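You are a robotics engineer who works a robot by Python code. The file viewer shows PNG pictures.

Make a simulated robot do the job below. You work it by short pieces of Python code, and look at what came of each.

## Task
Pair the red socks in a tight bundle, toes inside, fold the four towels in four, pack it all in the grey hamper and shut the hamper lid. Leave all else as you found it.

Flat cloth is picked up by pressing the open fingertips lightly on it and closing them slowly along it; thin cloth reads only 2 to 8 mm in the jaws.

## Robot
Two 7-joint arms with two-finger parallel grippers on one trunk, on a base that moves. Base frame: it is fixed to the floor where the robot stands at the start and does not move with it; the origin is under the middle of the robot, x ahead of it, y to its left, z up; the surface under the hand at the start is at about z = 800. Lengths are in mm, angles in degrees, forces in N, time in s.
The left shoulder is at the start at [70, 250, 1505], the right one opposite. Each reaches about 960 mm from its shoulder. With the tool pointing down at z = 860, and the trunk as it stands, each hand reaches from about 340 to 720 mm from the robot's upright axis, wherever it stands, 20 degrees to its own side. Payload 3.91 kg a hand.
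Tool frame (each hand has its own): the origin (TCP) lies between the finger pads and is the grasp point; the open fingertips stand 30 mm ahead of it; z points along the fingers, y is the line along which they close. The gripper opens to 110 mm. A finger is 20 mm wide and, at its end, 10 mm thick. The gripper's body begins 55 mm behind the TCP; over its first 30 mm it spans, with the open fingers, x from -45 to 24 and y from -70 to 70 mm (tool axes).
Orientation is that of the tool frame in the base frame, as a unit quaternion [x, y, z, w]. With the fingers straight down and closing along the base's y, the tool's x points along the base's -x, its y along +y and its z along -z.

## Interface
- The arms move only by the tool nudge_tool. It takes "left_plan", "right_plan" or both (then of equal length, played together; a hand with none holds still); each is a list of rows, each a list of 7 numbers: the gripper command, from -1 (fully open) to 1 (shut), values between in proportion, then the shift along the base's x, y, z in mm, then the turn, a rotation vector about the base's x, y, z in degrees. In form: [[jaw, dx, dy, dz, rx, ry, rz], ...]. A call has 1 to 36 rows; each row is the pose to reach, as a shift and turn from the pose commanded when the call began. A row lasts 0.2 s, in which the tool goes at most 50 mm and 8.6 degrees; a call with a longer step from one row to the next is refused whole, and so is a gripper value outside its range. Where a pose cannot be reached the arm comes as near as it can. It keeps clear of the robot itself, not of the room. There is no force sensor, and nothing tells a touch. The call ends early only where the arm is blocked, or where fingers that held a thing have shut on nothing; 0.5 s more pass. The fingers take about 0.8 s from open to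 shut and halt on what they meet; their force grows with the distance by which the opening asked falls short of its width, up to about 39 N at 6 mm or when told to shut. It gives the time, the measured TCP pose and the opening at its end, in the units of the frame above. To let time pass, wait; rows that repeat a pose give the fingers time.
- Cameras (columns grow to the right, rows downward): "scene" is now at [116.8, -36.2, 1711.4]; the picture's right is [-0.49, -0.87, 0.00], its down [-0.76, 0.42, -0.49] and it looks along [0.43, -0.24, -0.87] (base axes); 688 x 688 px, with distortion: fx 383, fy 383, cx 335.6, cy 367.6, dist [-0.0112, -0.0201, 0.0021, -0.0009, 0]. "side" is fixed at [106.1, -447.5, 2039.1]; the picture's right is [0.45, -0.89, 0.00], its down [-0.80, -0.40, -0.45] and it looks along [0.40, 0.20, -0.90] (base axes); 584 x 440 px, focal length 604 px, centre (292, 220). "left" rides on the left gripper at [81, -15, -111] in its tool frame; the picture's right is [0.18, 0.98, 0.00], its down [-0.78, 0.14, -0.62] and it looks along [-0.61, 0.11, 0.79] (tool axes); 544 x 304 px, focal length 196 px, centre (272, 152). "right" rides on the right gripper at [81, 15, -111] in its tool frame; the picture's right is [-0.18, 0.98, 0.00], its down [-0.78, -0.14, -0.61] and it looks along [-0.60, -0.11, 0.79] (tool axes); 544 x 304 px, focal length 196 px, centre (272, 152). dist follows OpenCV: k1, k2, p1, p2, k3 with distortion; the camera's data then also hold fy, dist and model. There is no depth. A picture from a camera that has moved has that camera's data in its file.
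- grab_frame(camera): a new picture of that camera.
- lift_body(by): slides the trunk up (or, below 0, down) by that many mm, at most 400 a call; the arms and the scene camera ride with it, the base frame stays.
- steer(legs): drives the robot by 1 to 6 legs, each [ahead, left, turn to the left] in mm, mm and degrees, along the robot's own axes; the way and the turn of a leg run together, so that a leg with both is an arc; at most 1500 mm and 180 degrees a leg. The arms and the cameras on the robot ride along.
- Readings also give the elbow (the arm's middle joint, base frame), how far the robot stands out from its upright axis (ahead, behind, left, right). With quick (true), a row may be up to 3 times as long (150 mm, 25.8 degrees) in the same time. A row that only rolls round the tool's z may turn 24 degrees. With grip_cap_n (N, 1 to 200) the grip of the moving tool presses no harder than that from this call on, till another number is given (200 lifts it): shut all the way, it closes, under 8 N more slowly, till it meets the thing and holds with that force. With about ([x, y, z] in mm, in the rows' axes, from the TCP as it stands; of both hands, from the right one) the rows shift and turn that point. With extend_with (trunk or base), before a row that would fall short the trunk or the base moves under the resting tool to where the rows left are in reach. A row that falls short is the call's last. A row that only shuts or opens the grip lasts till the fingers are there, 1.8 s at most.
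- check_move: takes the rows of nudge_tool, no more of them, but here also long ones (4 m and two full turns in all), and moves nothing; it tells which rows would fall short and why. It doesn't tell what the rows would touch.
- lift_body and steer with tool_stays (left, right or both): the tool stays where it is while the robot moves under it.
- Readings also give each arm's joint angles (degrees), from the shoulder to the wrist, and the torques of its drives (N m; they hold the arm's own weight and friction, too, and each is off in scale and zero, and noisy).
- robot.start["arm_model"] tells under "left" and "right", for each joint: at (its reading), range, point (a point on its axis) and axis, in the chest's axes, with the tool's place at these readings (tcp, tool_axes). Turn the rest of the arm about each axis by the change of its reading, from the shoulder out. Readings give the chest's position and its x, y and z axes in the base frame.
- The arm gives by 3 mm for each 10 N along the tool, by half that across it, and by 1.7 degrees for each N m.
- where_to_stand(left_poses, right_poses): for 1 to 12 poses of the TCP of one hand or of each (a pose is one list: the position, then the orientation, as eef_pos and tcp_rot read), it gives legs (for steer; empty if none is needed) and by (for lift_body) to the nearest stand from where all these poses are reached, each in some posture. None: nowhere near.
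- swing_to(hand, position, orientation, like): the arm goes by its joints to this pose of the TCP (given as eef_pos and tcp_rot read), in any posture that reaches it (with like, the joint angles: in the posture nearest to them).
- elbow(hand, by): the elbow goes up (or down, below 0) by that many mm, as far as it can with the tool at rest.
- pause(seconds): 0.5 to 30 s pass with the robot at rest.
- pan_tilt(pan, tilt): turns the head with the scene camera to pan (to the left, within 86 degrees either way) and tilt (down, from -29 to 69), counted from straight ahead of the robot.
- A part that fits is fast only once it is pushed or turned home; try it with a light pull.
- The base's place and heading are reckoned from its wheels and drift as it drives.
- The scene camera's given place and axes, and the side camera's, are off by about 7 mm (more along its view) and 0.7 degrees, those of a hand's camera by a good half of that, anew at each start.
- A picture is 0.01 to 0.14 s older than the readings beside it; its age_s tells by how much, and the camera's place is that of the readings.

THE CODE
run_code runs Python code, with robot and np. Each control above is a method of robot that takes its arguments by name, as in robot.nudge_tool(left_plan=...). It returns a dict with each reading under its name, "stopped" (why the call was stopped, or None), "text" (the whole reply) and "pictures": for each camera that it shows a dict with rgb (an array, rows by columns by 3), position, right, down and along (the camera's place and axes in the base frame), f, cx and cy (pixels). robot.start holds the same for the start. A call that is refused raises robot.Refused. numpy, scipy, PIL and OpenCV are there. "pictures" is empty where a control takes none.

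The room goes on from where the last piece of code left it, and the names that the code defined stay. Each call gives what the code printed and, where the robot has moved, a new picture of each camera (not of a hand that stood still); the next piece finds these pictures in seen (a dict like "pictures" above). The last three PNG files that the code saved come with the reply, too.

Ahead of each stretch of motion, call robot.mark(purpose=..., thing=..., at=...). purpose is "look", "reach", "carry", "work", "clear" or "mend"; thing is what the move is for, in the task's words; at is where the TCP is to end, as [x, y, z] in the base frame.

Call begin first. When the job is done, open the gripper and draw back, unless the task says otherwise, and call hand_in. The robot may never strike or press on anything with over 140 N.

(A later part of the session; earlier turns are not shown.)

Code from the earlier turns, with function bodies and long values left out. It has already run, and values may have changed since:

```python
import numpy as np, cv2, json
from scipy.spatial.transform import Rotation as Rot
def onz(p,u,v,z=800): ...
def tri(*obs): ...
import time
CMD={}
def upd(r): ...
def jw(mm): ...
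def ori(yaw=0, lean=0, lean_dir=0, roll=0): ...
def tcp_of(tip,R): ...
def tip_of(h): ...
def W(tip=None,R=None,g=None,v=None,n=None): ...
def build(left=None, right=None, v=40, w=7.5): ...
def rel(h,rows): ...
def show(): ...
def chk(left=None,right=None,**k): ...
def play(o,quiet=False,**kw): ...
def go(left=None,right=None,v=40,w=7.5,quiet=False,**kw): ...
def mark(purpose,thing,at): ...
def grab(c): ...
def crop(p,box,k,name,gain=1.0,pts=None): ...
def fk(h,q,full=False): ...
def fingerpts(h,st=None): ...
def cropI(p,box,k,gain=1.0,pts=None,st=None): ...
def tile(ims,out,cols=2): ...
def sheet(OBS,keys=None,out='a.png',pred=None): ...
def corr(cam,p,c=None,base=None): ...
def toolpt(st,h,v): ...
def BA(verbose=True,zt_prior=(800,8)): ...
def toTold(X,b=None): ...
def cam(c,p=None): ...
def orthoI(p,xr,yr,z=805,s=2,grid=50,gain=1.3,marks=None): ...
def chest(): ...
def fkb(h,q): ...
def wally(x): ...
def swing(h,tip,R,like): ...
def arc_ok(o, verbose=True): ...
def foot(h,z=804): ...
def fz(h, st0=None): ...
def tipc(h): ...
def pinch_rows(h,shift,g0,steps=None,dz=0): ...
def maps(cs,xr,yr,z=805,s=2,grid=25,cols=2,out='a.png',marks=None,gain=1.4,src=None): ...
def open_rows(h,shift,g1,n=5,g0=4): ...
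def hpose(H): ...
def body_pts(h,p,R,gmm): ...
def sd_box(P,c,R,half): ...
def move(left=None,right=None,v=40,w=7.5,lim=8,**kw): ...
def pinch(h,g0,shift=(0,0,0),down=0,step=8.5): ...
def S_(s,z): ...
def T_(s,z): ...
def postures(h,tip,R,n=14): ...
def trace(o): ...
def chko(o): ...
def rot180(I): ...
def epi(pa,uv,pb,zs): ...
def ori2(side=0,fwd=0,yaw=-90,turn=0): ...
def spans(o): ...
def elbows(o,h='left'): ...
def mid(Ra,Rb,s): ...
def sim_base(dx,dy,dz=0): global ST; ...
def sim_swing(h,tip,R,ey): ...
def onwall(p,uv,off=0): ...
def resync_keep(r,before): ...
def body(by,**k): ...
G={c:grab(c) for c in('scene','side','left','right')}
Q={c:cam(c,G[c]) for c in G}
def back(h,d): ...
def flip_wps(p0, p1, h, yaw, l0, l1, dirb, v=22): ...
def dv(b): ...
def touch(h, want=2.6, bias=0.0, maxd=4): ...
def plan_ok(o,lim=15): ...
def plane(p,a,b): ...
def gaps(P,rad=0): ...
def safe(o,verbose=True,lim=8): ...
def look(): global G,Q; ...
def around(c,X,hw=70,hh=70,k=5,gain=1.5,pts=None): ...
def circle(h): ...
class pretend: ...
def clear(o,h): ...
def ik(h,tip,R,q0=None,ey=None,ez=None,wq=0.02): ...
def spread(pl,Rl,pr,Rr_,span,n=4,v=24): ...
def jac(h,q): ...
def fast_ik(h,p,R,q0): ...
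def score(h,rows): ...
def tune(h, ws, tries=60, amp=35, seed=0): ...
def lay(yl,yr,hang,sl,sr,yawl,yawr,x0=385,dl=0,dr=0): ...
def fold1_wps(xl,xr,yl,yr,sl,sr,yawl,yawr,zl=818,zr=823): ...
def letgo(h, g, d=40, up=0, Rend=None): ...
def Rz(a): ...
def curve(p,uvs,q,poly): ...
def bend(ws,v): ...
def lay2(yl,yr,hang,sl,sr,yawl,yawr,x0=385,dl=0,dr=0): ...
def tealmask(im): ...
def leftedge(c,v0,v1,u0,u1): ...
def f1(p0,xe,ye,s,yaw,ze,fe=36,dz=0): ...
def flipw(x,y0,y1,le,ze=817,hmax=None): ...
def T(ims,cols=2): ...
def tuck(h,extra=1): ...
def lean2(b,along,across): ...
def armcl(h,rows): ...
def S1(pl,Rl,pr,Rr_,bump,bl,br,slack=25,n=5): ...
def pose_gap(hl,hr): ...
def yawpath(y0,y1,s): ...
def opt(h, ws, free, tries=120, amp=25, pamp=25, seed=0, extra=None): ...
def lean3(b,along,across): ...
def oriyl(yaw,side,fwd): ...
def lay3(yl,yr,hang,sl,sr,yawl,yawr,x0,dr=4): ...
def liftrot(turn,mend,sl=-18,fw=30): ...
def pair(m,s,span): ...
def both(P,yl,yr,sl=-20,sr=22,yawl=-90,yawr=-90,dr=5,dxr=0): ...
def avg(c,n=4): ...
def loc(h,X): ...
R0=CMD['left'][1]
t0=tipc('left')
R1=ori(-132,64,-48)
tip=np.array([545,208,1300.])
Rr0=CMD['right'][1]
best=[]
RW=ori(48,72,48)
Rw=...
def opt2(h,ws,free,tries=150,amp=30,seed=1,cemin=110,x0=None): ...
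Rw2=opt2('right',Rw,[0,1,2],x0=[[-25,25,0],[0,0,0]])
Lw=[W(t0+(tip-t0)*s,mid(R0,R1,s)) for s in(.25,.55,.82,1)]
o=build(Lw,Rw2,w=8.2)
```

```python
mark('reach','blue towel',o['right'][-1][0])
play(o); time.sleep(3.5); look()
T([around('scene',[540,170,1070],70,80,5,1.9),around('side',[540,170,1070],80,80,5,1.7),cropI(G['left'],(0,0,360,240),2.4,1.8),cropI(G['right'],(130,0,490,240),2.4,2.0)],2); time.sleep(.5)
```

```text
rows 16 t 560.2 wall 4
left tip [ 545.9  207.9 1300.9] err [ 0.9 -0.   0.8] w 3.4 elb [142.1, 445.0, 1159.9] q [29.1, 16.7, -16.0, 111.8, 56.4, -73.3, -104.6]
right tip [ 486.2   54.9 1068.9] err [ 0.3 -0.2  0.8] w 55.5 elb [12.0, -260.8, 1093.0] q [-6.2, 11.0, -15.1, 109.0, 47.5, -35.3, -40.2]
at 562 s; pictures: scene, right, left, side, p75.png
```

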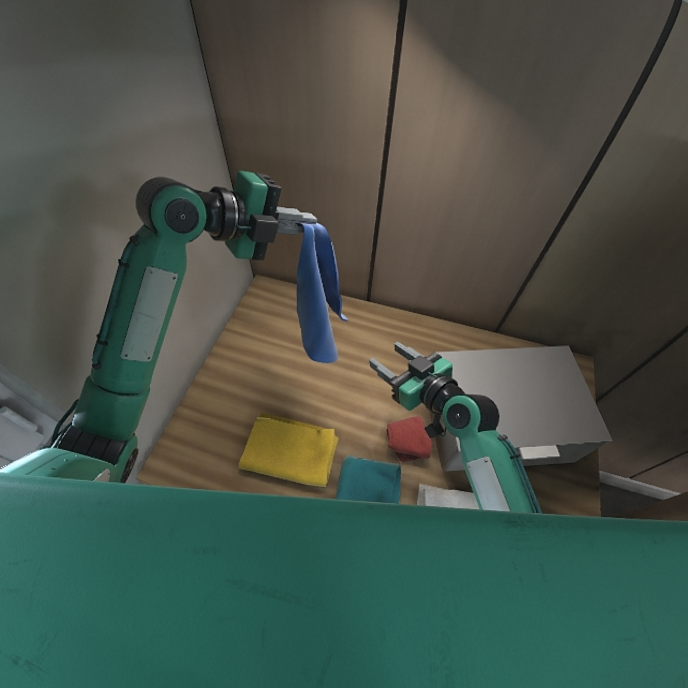

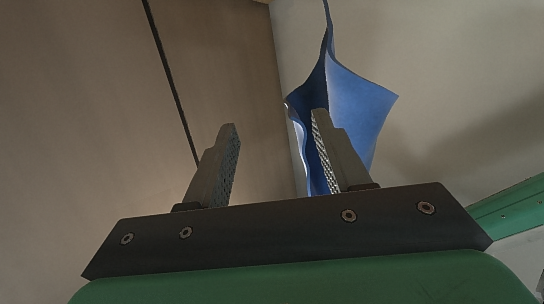

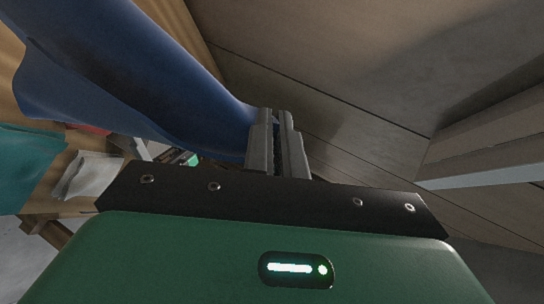

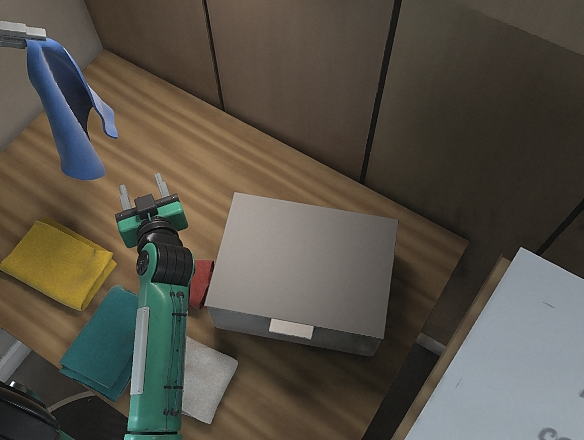

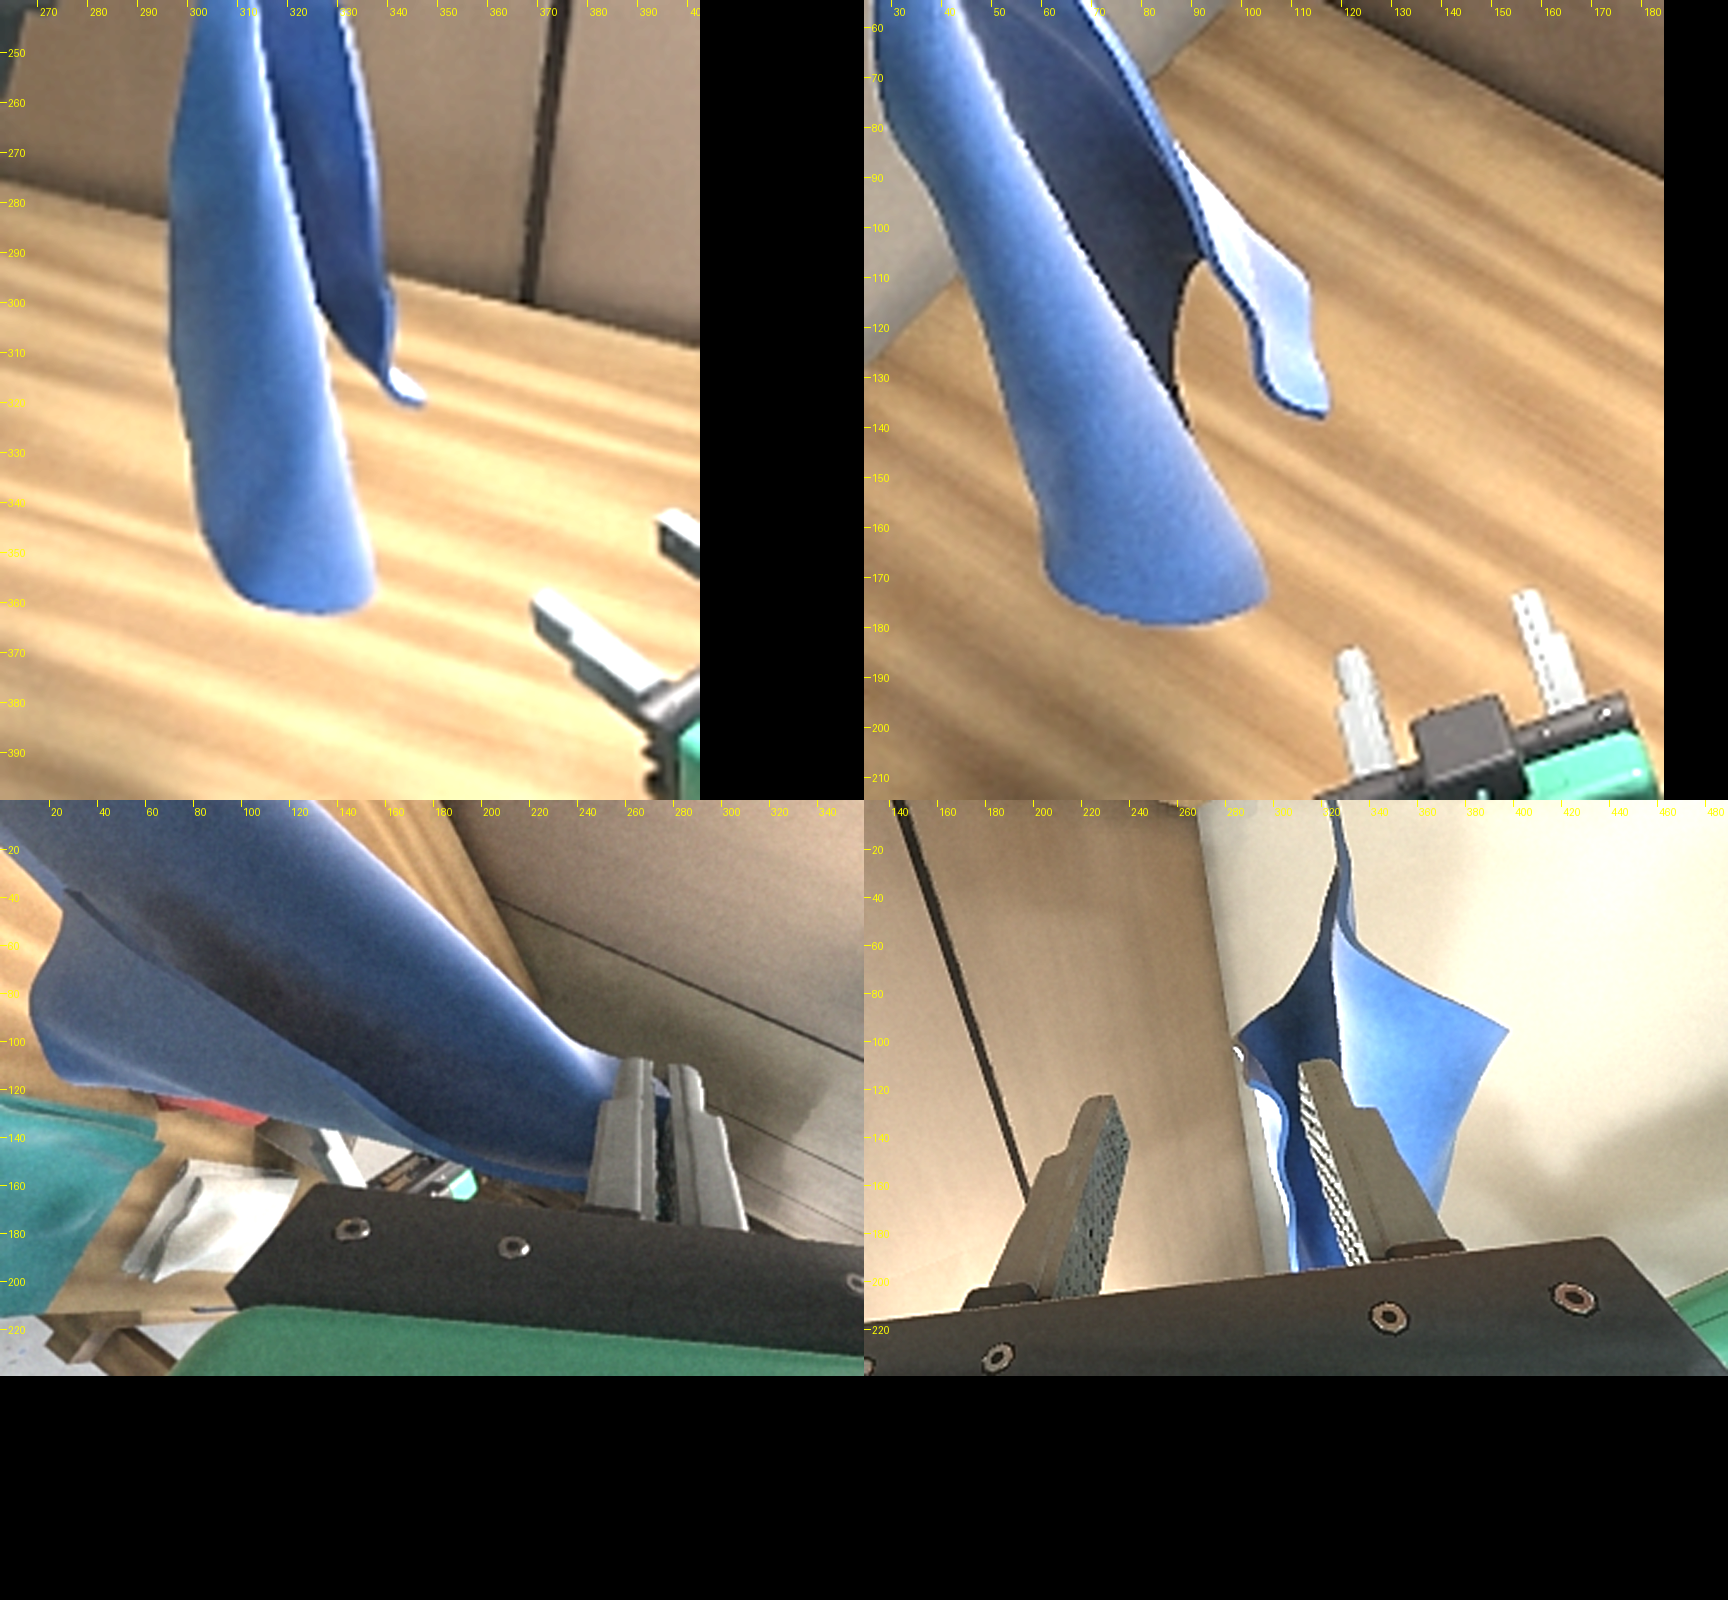

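```python
T([cropI(avg('scene',3),(325,295,360,330),20,1.7),cropI(avg('side',3),(85,95,130,145),14,1.5),cropI(avg('right',3),(270,80,325,150),10,1.8)],3)
for nm,ob in(('tip',((347.7,320),(117.5,137.5),(282.5,102))),('bend',((340,315),(104,131),(300,122))),('up',((341,300),(102,117),(303,150)))):
    X,r=tri((Q['scene'],*ob[0]),(Q['side'],*ob[1]),(Q['right'],*ob[2])); print(nm,X,r,loc('right',X))
time.sleep(.5)
```

```text
tip [ 552.1  144.  1064.2] [2.2, 6.1, 4.3] [-29.7  10.7 106.4]
bend [ 539.6  158.1 1092.9] [1.4, 5.1, 3.9] [-57.6  29.4  99.5]
up [ 543.9  156.8 1132.7] [1.5, 1.6, 0.6] [-96.1  25.3  89. ]
at 562 s; pictures: none, as the robot has not moved
```

```python
time.sleep(2); look()
T([cropI(G['scene'],(325,295,360,330),16,1.7),cropI(G['side'],(85,95,130,145),11,1.5),cropI(G['right'],(270,80,325,150),8,1.8)],3); time.sleep(.5)
```

```text
at 562 s; pictures: p77.png
```

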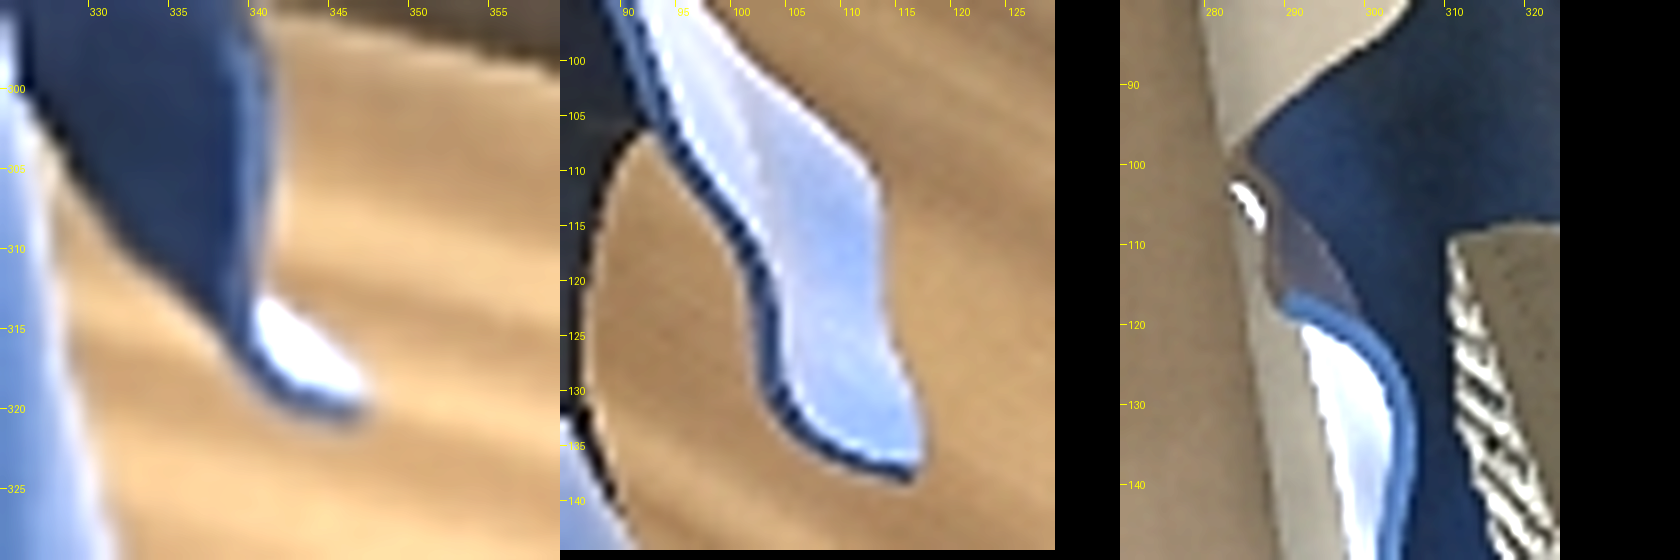

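```python
for nm,ob in(('tip',((347.3,320),(116.5,137.3),(290,118))),('bend',((339.5,316),(103.5,130),(304,128))),('up',((340.3,300),(102,117),(303.5,150)))):
    X,r=tri((Q['scene'],*ob[0]),(Q['side'],*ob[1]),(Q['right'],*ob[2])); print(nm,X,r,loc('right',X))
X,r=tri((Q['side'],113,110),(Q['right'],283,100)); print('low edge',X,r,loc('right',X))
```

```text
tip [ 541.1  139.7 1081.6] [1.8, 1.1, 2.8] [-42.9  16.   90.9]
bend [ 534.8  157.  1099.6] [2.2, 2.5, 2.7] [-62.7  32.2  93.6]
up [ 543.8  157.6 1132.7] [1.3, 1.4, 0.3] [-96.2  25.9  89.5]
low edge [ 598.5  191.3 1066.3] [1.3, 1.3] [-52.1   7.8 168.7]
at 562 s; pictures: none, as the robot has not moved
```

```python
R=CMD['right'][1]; t0=tipc('right'); tg=t0+R.apply([-54,22,112]); R2=ori(46,78,46)
mark('reach','blue towel',tcp_of(tg,R2))
if move(right=[W(tg-52*R2.apply([0,0,1]),R2,g=46,v=26),W(tg,v=14)],lim=15):
    look(); T([cropI(G['right'],(200,50,350,190),6,1.8),cropI(G['scene'],(310,290,390,360),10,1.6)],2); time.sleep(.5)
```

```text
right 7 rows; elbow end [  75.3 -162.6 1090.7] y range -231.0 -163.0 ik err 0.0 q4 94.0 107.0 q6 -35.0 q7 -42.0 -40.0 {}
rows 7 t 564.3 wall 3
left tip [ 545.8  208.2 1300.9] err [0.8 0.3 0.8] w 3.4 elb [142.0, 445.1, 1159.1] q [29.1, 16.7, -16.0, 112.0, 56.3, -73.3, -104.5]
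right tip [ 552.6  161.4 1085.7] err [0.5 0.1 0.9] w 46.5 elb [74.0, -165.0, 1089.1] q [4.6, -1.2, -19.6, 95.1, 40.8, -28.2, -41.0]
at 565 s; pictures: scene, right, side, p78.png
```

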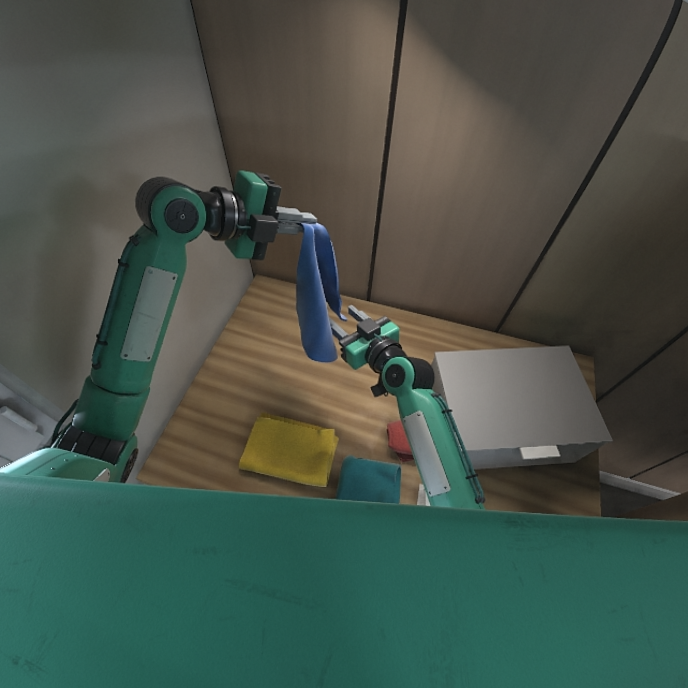

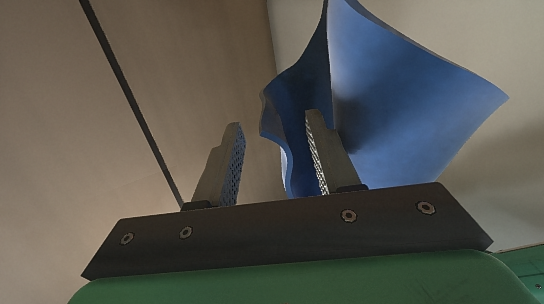

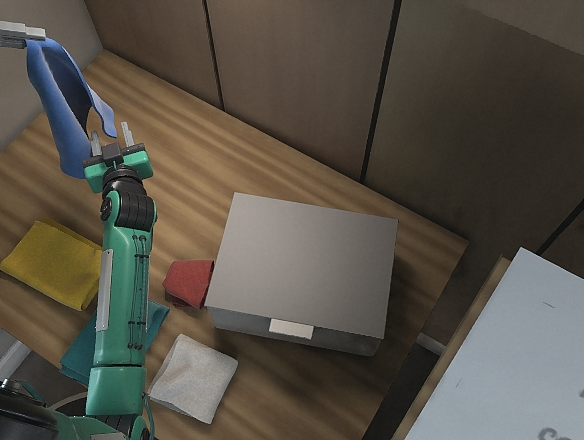

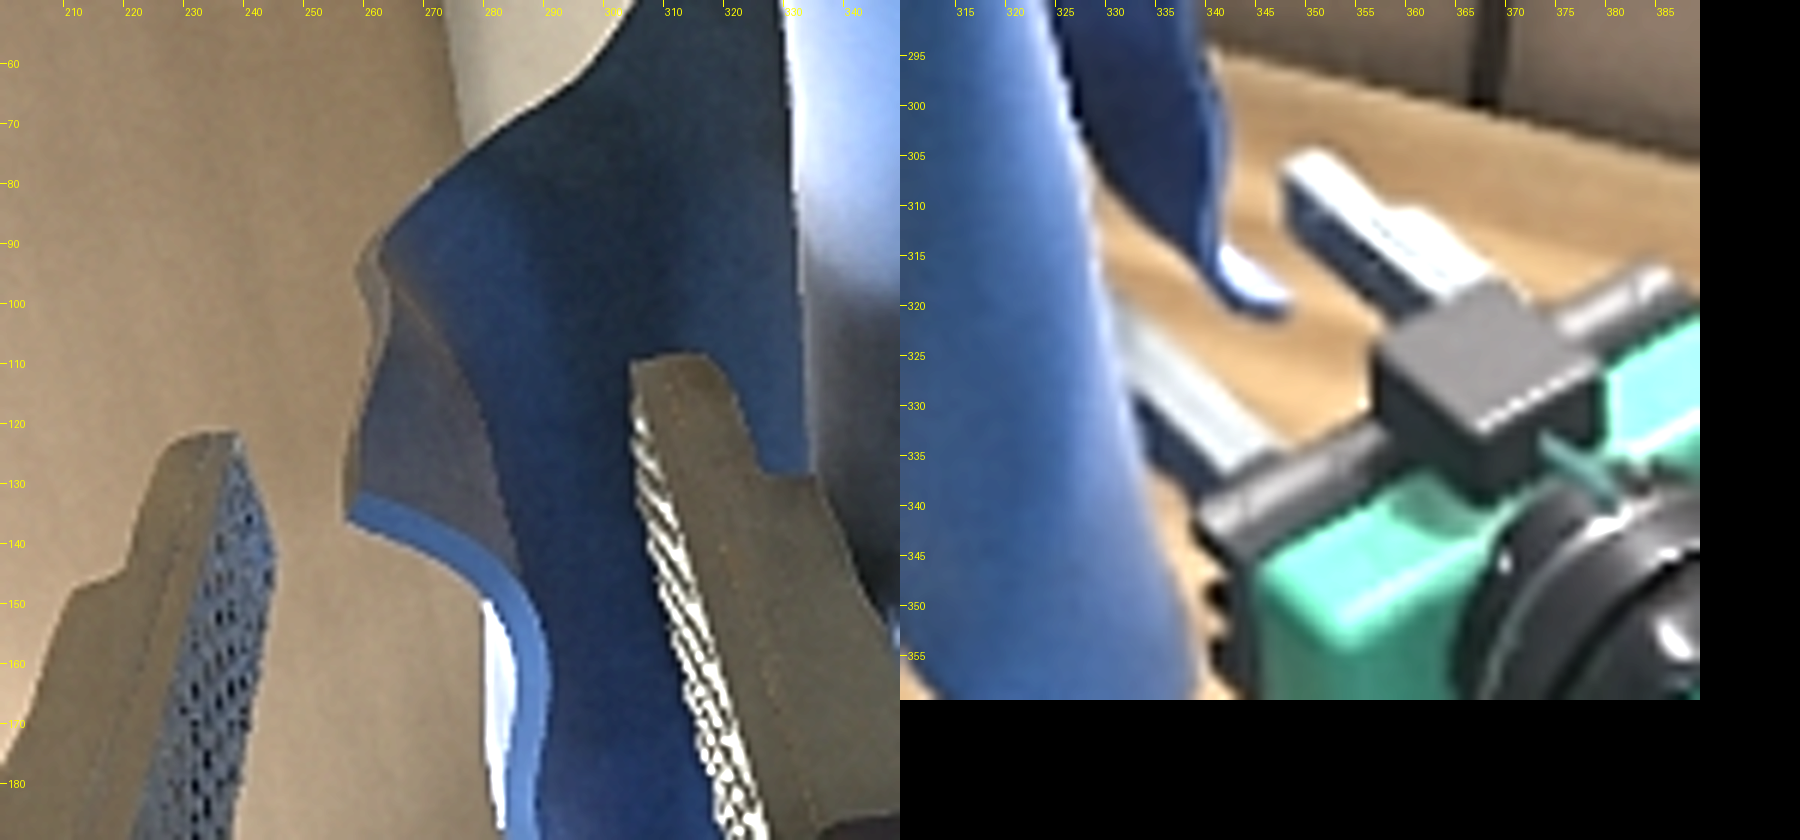

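```python
X,r=tri((Q['right'],258,134),(Q['scene'],348,320.5)); a=loc('right',X); X2,r2=tri((Q['right'],287,155),(Q['scene'],339.7,316.5)); b=loc('right',X2); print(a,r,b,r2)
dz=float(np.clip(19+(a[2]+b[2])/2,-3,10)); dx=float(np.clip(a[0]-7,-8,5)); print(dx,dz)
p,R=CMD['right']; rows=[(p+R.apply([dx*f,3*f,dz*f]),R,jw(g)) for g,f in((38,.5),(28,.9),(18,1),(8,1),(0,1),(0,1))]
mark('work','blue towel',rows[-1][0]); play({'right':rows}); look(); T([cropI(G['right'],(200,50,350,190),5,1.8),cropI(G['scene'],(310,290,390,360),9,1.6)],2); time.sleep(.5)
```

```text
[ 10.4  -6.6 -23.3] [1.1, 1.1] [-10.1  10.2 -22.1] [2.0, 2.0]
3.4000000000000004 -3.0
rows 6 t 571.6 wall 8
left tip [ 546.   208.3 1300.8] err [1.  0.4 0.7] w 3.4 elb [142.0, 445.1, 1159.1] q [29.1, 16.7, -16.0, 111.9, 56.4, -73.3, -104.5]
right tip [ 547.5  161.  1082.4] err [0.1 0.3 0.4] w 3.1 elb [66.9, -162.9, 1089.0] q [3.8, -1.6, -19.2, 95.5, 40.8, -28.5, -41.5]
at 572 s; pictures: scene, right, side, p79.png
```

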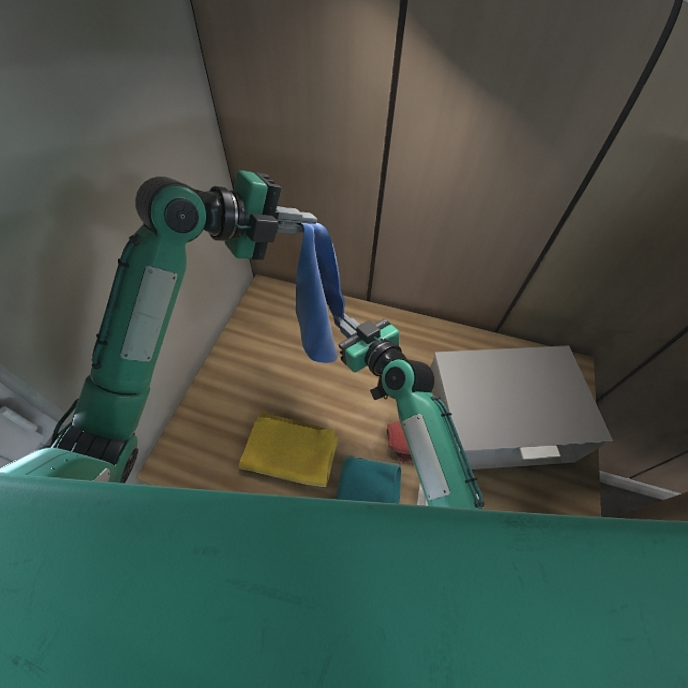

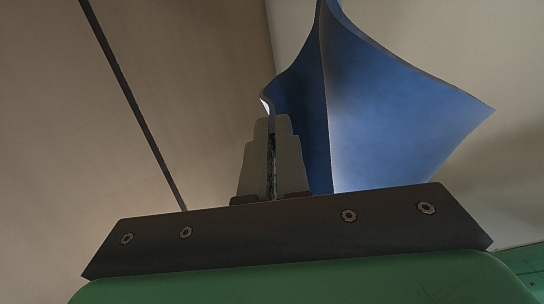

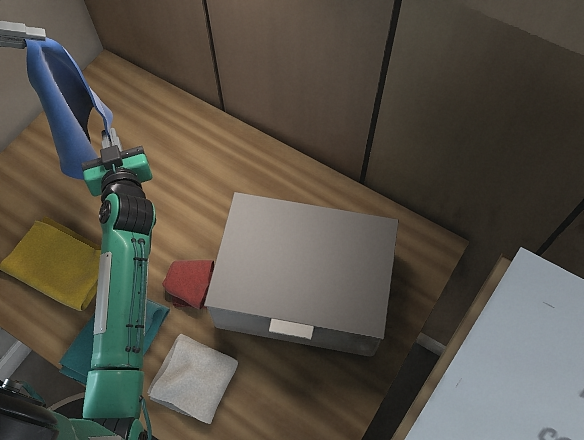

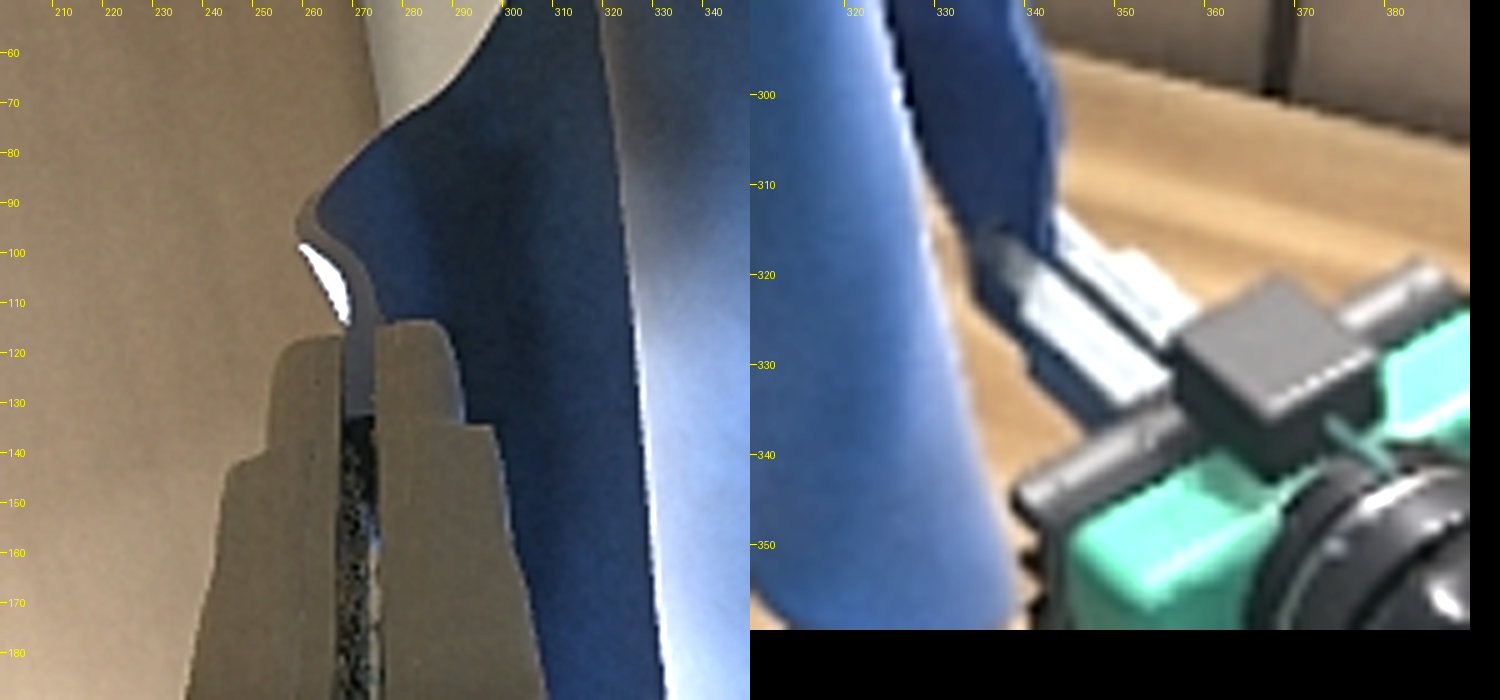

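```python
pl=(445,298,1085); pr=(445,76,1088); res=[]
for yaw,sd,fw in((-165,-30,35),(-150,-30,35),(-175,-34,42),(-160,-38,45)):
    for bl in ((0,0,0),(0,15,0),(0,-15,0),(15,0,0),(-15,0,0),(0,0,15),(0,0,-15)):
        Lw,Rw=S1(pl,ori2(sd,fw,yaw),pr,ori2(14,36,90),(0,0,0),bl,(0,0,0),slack=8,n=4)
        s=armcl('left',build(left=Lw,w=8.2)['left']); res.append((yaw,sd,fw,bl,s))
res.sort(key=lambda r:-min(r[4]['cl'],50)-min(r[4]['ce'],70)+r[4]['err']*5)
for r in res[:6]: print(r)
print(armcl('right',build(right=Rw,w=8.2)['right'])); print(circle('left'))
```

```text
(-150, -30, 35, (-15, 0, 0), {'cl': 26, 'ce': 1, 'err': np.float64(0.9), 'jm': np.float64(6.6), 'q6': 67, 'tot': 133, 'sw': 38, 'el': array([  -5.,  517., 1144.]), 'q': array([   8.,   31.,  -18.,  112.,   53.,  -67., -141.])})
(-165, -30, 35, (-15, 0, 0), {'cl': 15, 'ce': -10, 'err': np.float64(0.9), 'jm': np.float64(6.5), 'q6': 65, 'tot': 151, 'sw': 41, 'el': array([  -3.,  528., 1152.]), 'q': array([   9.,   33.,  -20.,  112.,   53.,  -65., -155.])})
(-150, -30, 35, (0, 0, -15), {'cl': 16, 'ce': -9, 'err': np.float64(1.3), 'jm': np.float64(9.1), 'q6': 67, 'tot': 146, 'sw': 38, 'el': array([  -5.,  516., 1144.]), 'q': array([   8.,   31.,  -18.,  112.,   53.,  -67., -141.])})
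(-150, -30, 35, (0, 0, 0), {'cl': 10, 'ce': -15, 'err': np.float64(0.8), 'jm': np.float64(3.9), 'q6': 65, 'tot': 97, 'sw': 42, 'el': array([  -3.,  532., 1155.]), 'q': array([   9.,   33.,  -21.,  112.,   54.,  -65., -139.])})
(-150, -30, 35, (0, 15, 0), {'cl': 11, 'ce': -14, 'err': np.float64(1.4), 'jm': np.float64(5.9), 'q6': 65, 'tot': 133, 'sw': 41, 'el': array([  -3.,  532., 1154.]), 'q': array([   9.,   33.,  -21.,  112.,   54.,  -65., -139.])})
(-150, -30, 35, (0, -15, 0), {'cl': 9, 'ce': -16, 'err': np.float64(1.0), 'jm': np.float64(7.9), 'q6': 57, 'tot': 118, 'sw': 42, 'el': array([  -3.,  534., 1156.]), 'q': array([   9.,   34.,  -21.,  112.,   54.,  -65., -139.])})
{'cl': 131, 'ce': 208, 'err': np.float64(0.0), 'jm': np.float64(6.8), 'q6': 34, 'tot': 164, 'sw': 14, 'el': array([  99., -224., 1095.]), 'q': array([  7.,   9., -35., 119.,  -3., -84., -49.])}
left elbow [ 141.8  447.  1158.6] lowest [ 149.4  330.4 1136. ]
(array([ 141.8,  447. , 1158.6]), array([ 149.4,  330.4, 1136. ]))
at 572 s; pictures: none, as the robot has not moved
```

```python
pl=(445,288,1085); pr=(445,66,1088)
mark('carry','blue towel',tcp_of(np.array(pl,float),ori2(-30,35,-148)))
tuck('left',-2)
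Lw,Rw=S1(pl,ori2(-30,35,-148),pr,ori2(14,36,90),(0,0,0),(-8,0,0),(0,0,0),slack=8,n=4)
o=build(Lw,Rw,w=8.2); s=armcl('left',o['left']); print(s,spans(o).round())
if plan_ok(o,15) and s['ce']>45:
    play(o); time.sleep(2); look()
    T([cropI(G['scene'],(230,310,410,450),5,1.7),cropI(G['side'],(0,110,180,280),4,1.7),cropI(G['left'],(60,0,420,240),2.4,1.8),cropI(G['right'],(100,0,460,240),2.4,1.8)],2); time.sleep(.5)
```

```text
left elbow [ 141.8  447.  1158.6] lowest [ 149.4  330.4 1136. ]
None [146.0, 371.1, 1140.0] [26.8, 5.5, -6.9, 111.9, 50.6, -83.3, -112.0]
{'cl': 83, 'ce': 58, 'err': np.float64(0.9), 'jm': np.float64(4.1), 'q6': 76, 'tot': 110, 'sw': 24, 'el': array([  -8.,  450., 1112.]), 'q': array([   6.,   20.,  -10.,  113.,   47.,  -76., -146.])} [221. 218. 215. 214. 215. 215. 216. 217. 220. 222.]
left 10 rows; elbow end [  -7.8  449.9 1112.1] y range 382.0 450.0 ik err 0.0 q4 112.0 113.0 q6 -83.0 q7 -146.0 -116.0 {}
right 10 rows; elbow end [  97.8 -234.1 1095.9] y range -234.0 -174.0 ik err 0.0 q4 98.0 120.0 q6 -84.0 q7 -49.0 -41.0 {}
check: every row is in reach
rows 10 t 576.1 wall 4
left tip [ 445.4  288.8 1085.9] err [0.4 0.7 0.9] w 3.4 elb [-10.1, 446.8, 1112.8] q [5.2, 19.8, -9.4, 113.2, 47.2, -76.1, -145.9]
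right tip [ 445.3   65.2 1088.8] err [ 0.3 -0.9  0.8] w 3.1 elb [96.9, -237.1, 1096.1] q [7.0, 10.2, -34.7, 120.5, -1.7, -84.4, -49.0]
at 578 s; pictures: scene, right, left, side, p80.png
```

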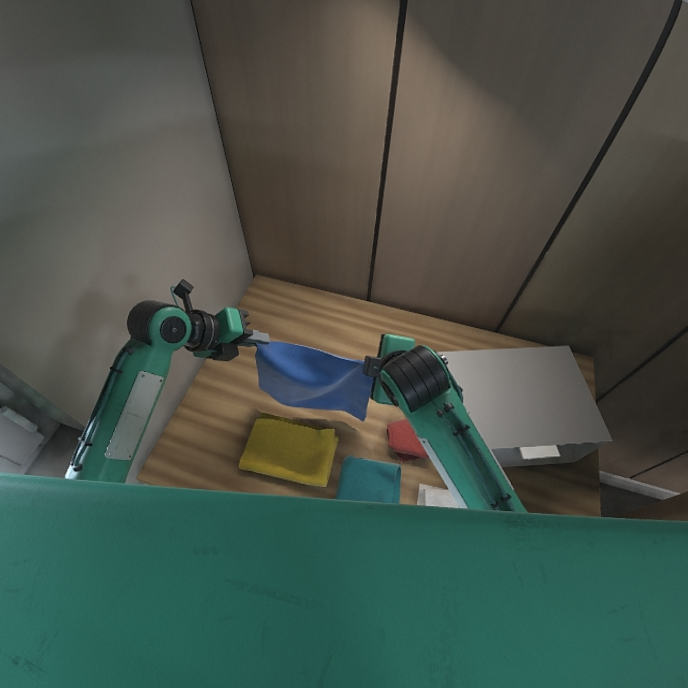

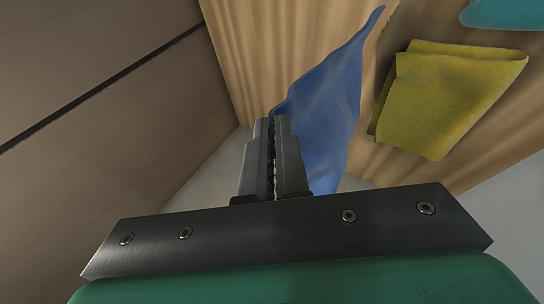

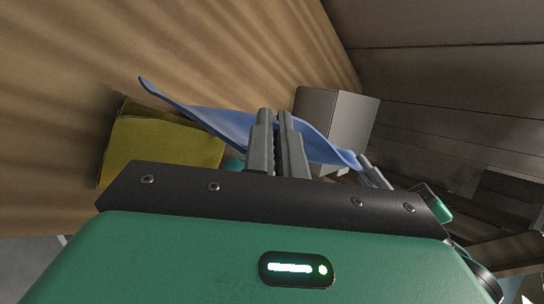

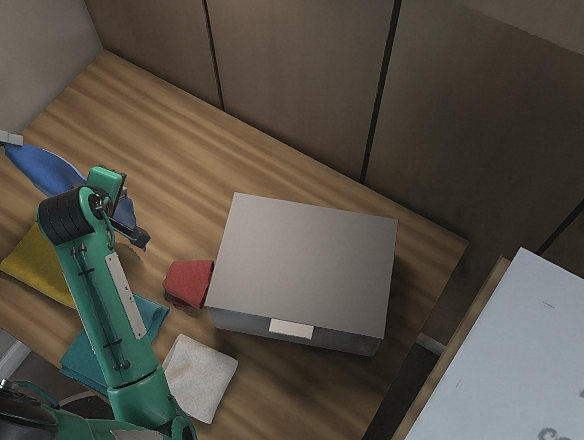

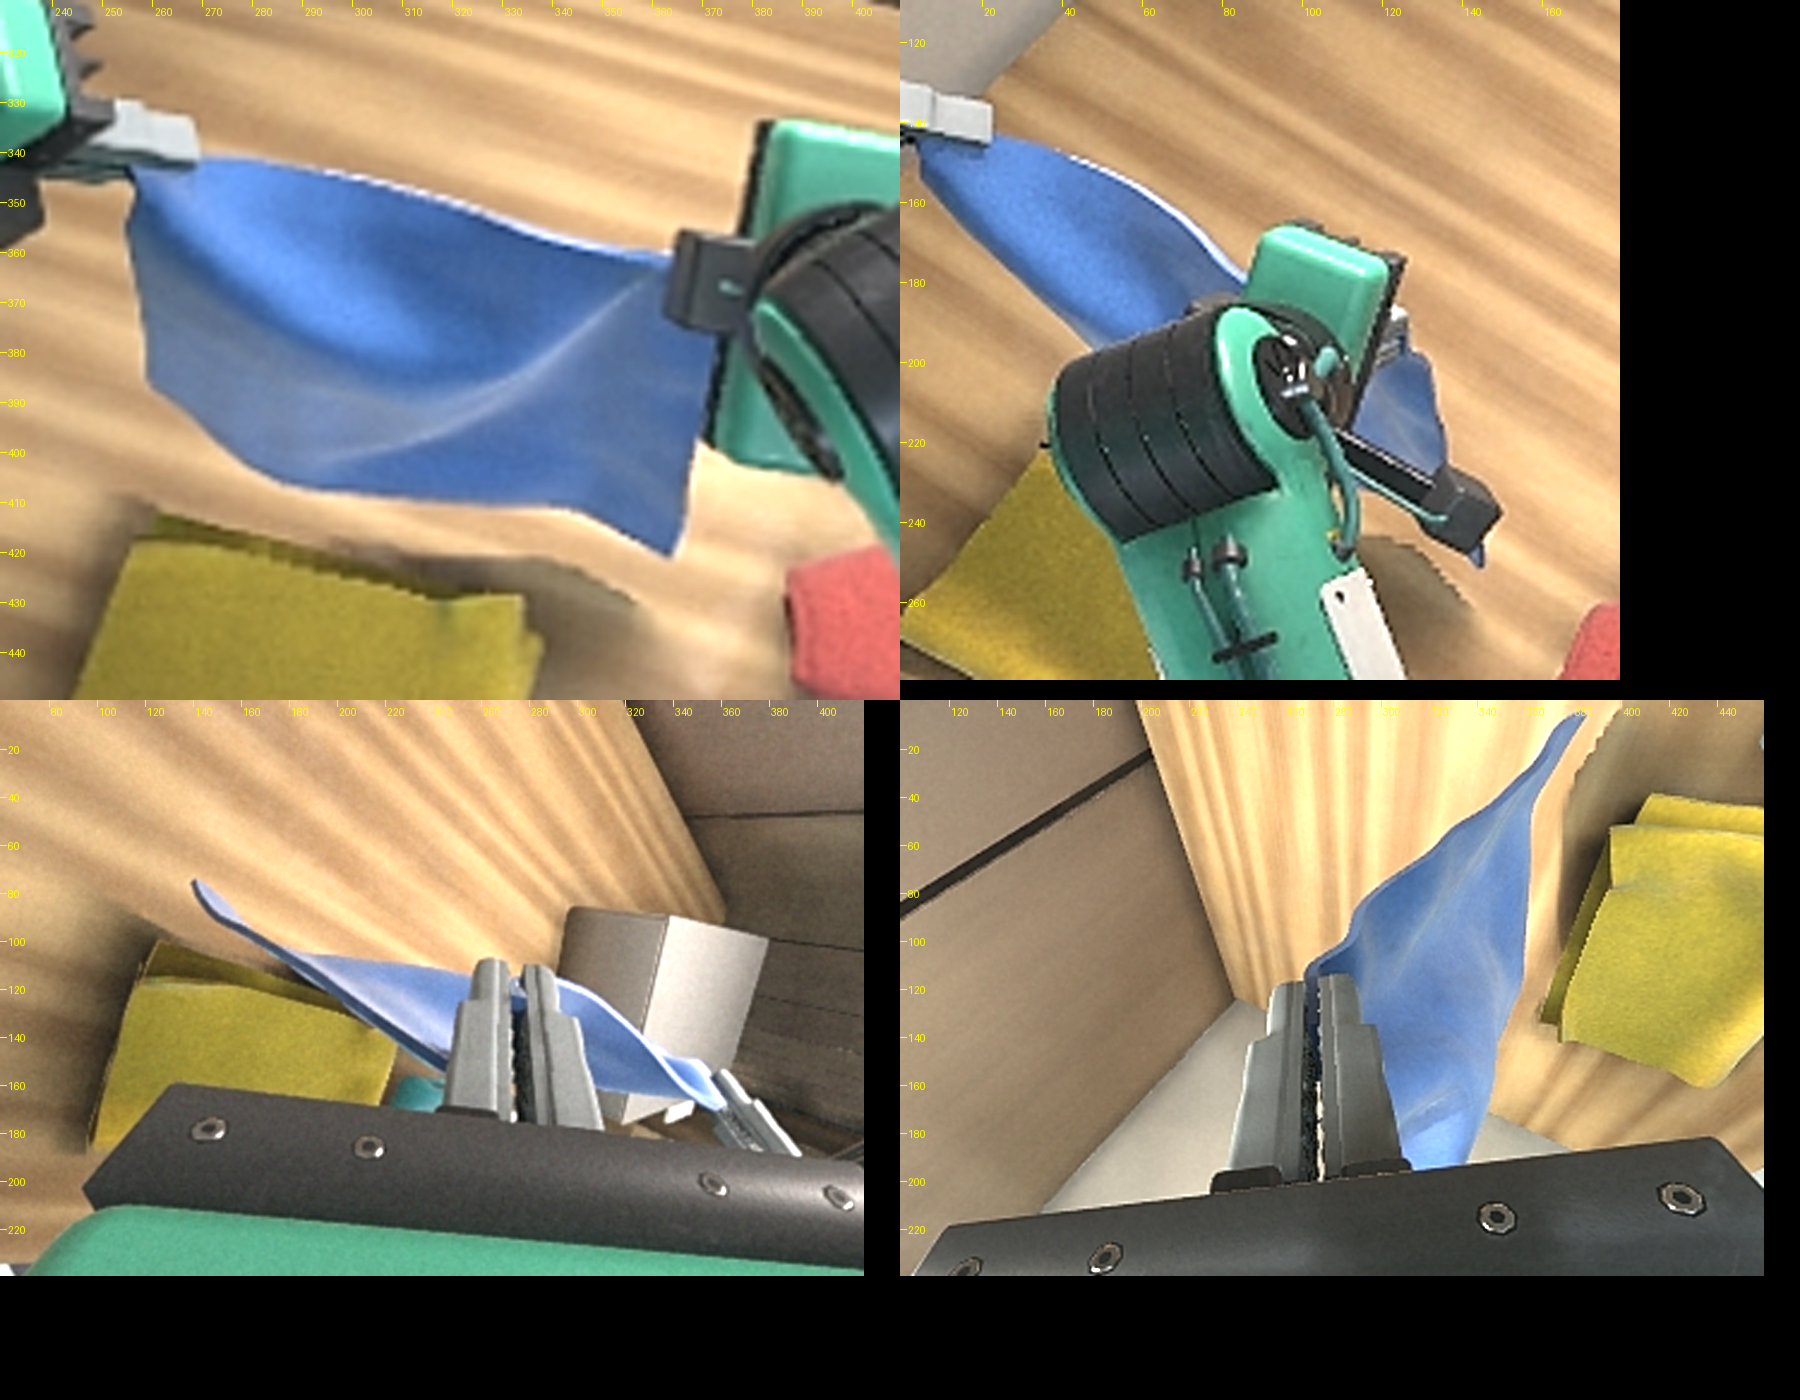

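```python
P1=tri((Q['scene'],259.3,386),(Q['left'],141,76)); P3=tri((Q['scene'],364,421),(Q['side'],144.5,251),(Q['right'],384,7)); print(P1,P3)
for uv in((270,396),(285,406),(310,409.5),(342,411.5)): print(uv,onz(Q['scene'],*uv,842).round())
print(tri((Q['scene'],342,411.5),(Q['right'],362,45)))
print([onz(Q['scene'],u,v,1078).round() for u,v in((272,341),(290,343),(310,348),(330,354),(350,360),(362,361))])
```

```text
(array([448.9, 337.4, 881.6]), [1.1, 1.1]) (array([433.3,  71.4, 838.7]), [2.3, 1.4, 3.0])
(270, 396) [447. 314. 842.]
(285, 406) [428. 270. 842.]
(310, 409.5) [432. 206. 842.]
(342, 411.5) [443. 128. 842.]
(array([457.7, 130.8, 818.3]), [3.3, 3.3])
[array([ 457.,  280., 1078.]), array([ 460.,  243., 1078.]), array([ 457.,  201., 1078.]), array([ 451.,  159., 1078.]), array([ 446.,  118., 1078.]), array([ 448.,   94., 1078.])]
at 578 s; pictures: none, as the robot has not moved
```

```python
show()
```

```text
left tip [ 445.4  288.8 1085.9] err [0.4 0.7 0.9] w 3.4 elb [-10.1, 446.8, 1112.8] q [5.2, 19.8, -9.4, 113.2, 47.2, -76.1, -145.9]
right tip [ 445.3   65.2 1088.8] err [ 0.3 -0.9  0.8] w 3.1 elb [96.9, -237.1, 1096.1] q [7.0, 10.2, -34.7, 120.5, -1.7, -84.4, -49.0]
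at 578 s; pictures: none, as the robot has not moved
```

```python
look()
T([cropI(G['scene'],(0,100,688,688),1,1.2),cropI(G['side'],(0,0,584,440),1,1.2),cropI(G['left'],(0,0,544,304),1,1.2),cropI(G['right'],(0,0,544,304),1,1.2)],2); time.sleep(.5)
```

```text
at 579 s; pictures: p81.png
```

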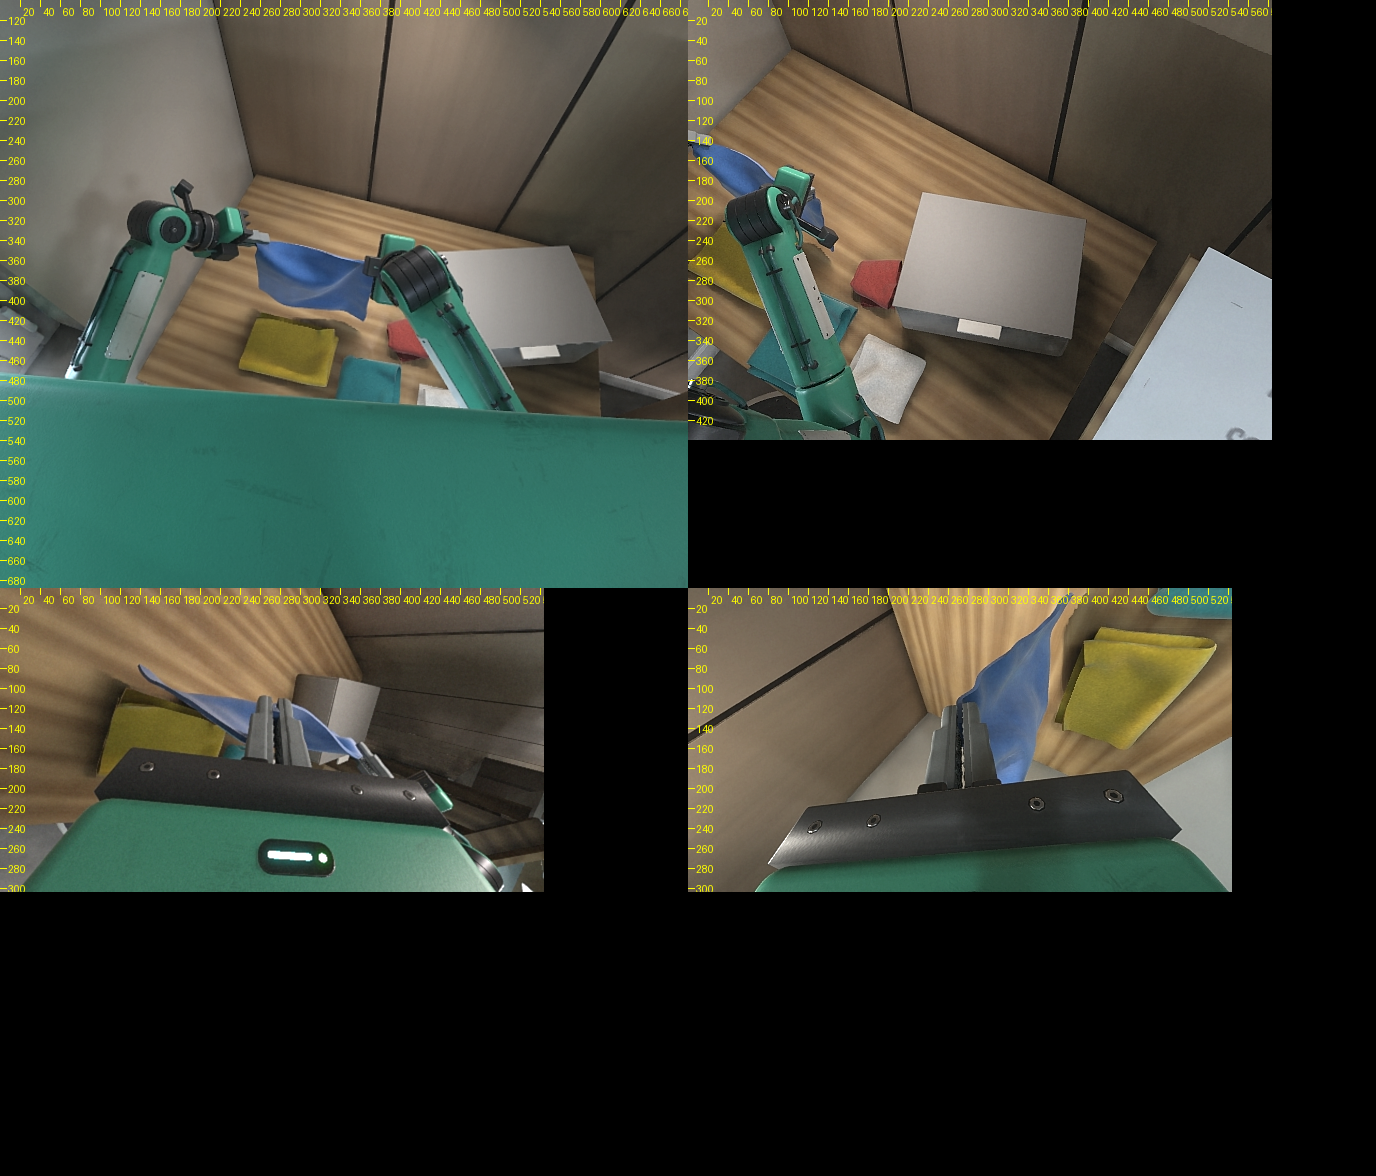

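```python
T([cropI(avg('scene',4),(220,300,420,450),4,1.4),cropI(avg('side',4),(0,110,200,260),4,1.4),cropI(G['left'],(110,50,400,200),3,1.3),cropI(G['right'],(200,0,480,200),3,1.3)],2); time.sleep(.5)
print(Q['left']['position'] if 'position' in Q['left'] else Q['left'])
```

```text
[ 437.1  407.1 1195.7]
at 579 s; pictures: p82.png
```

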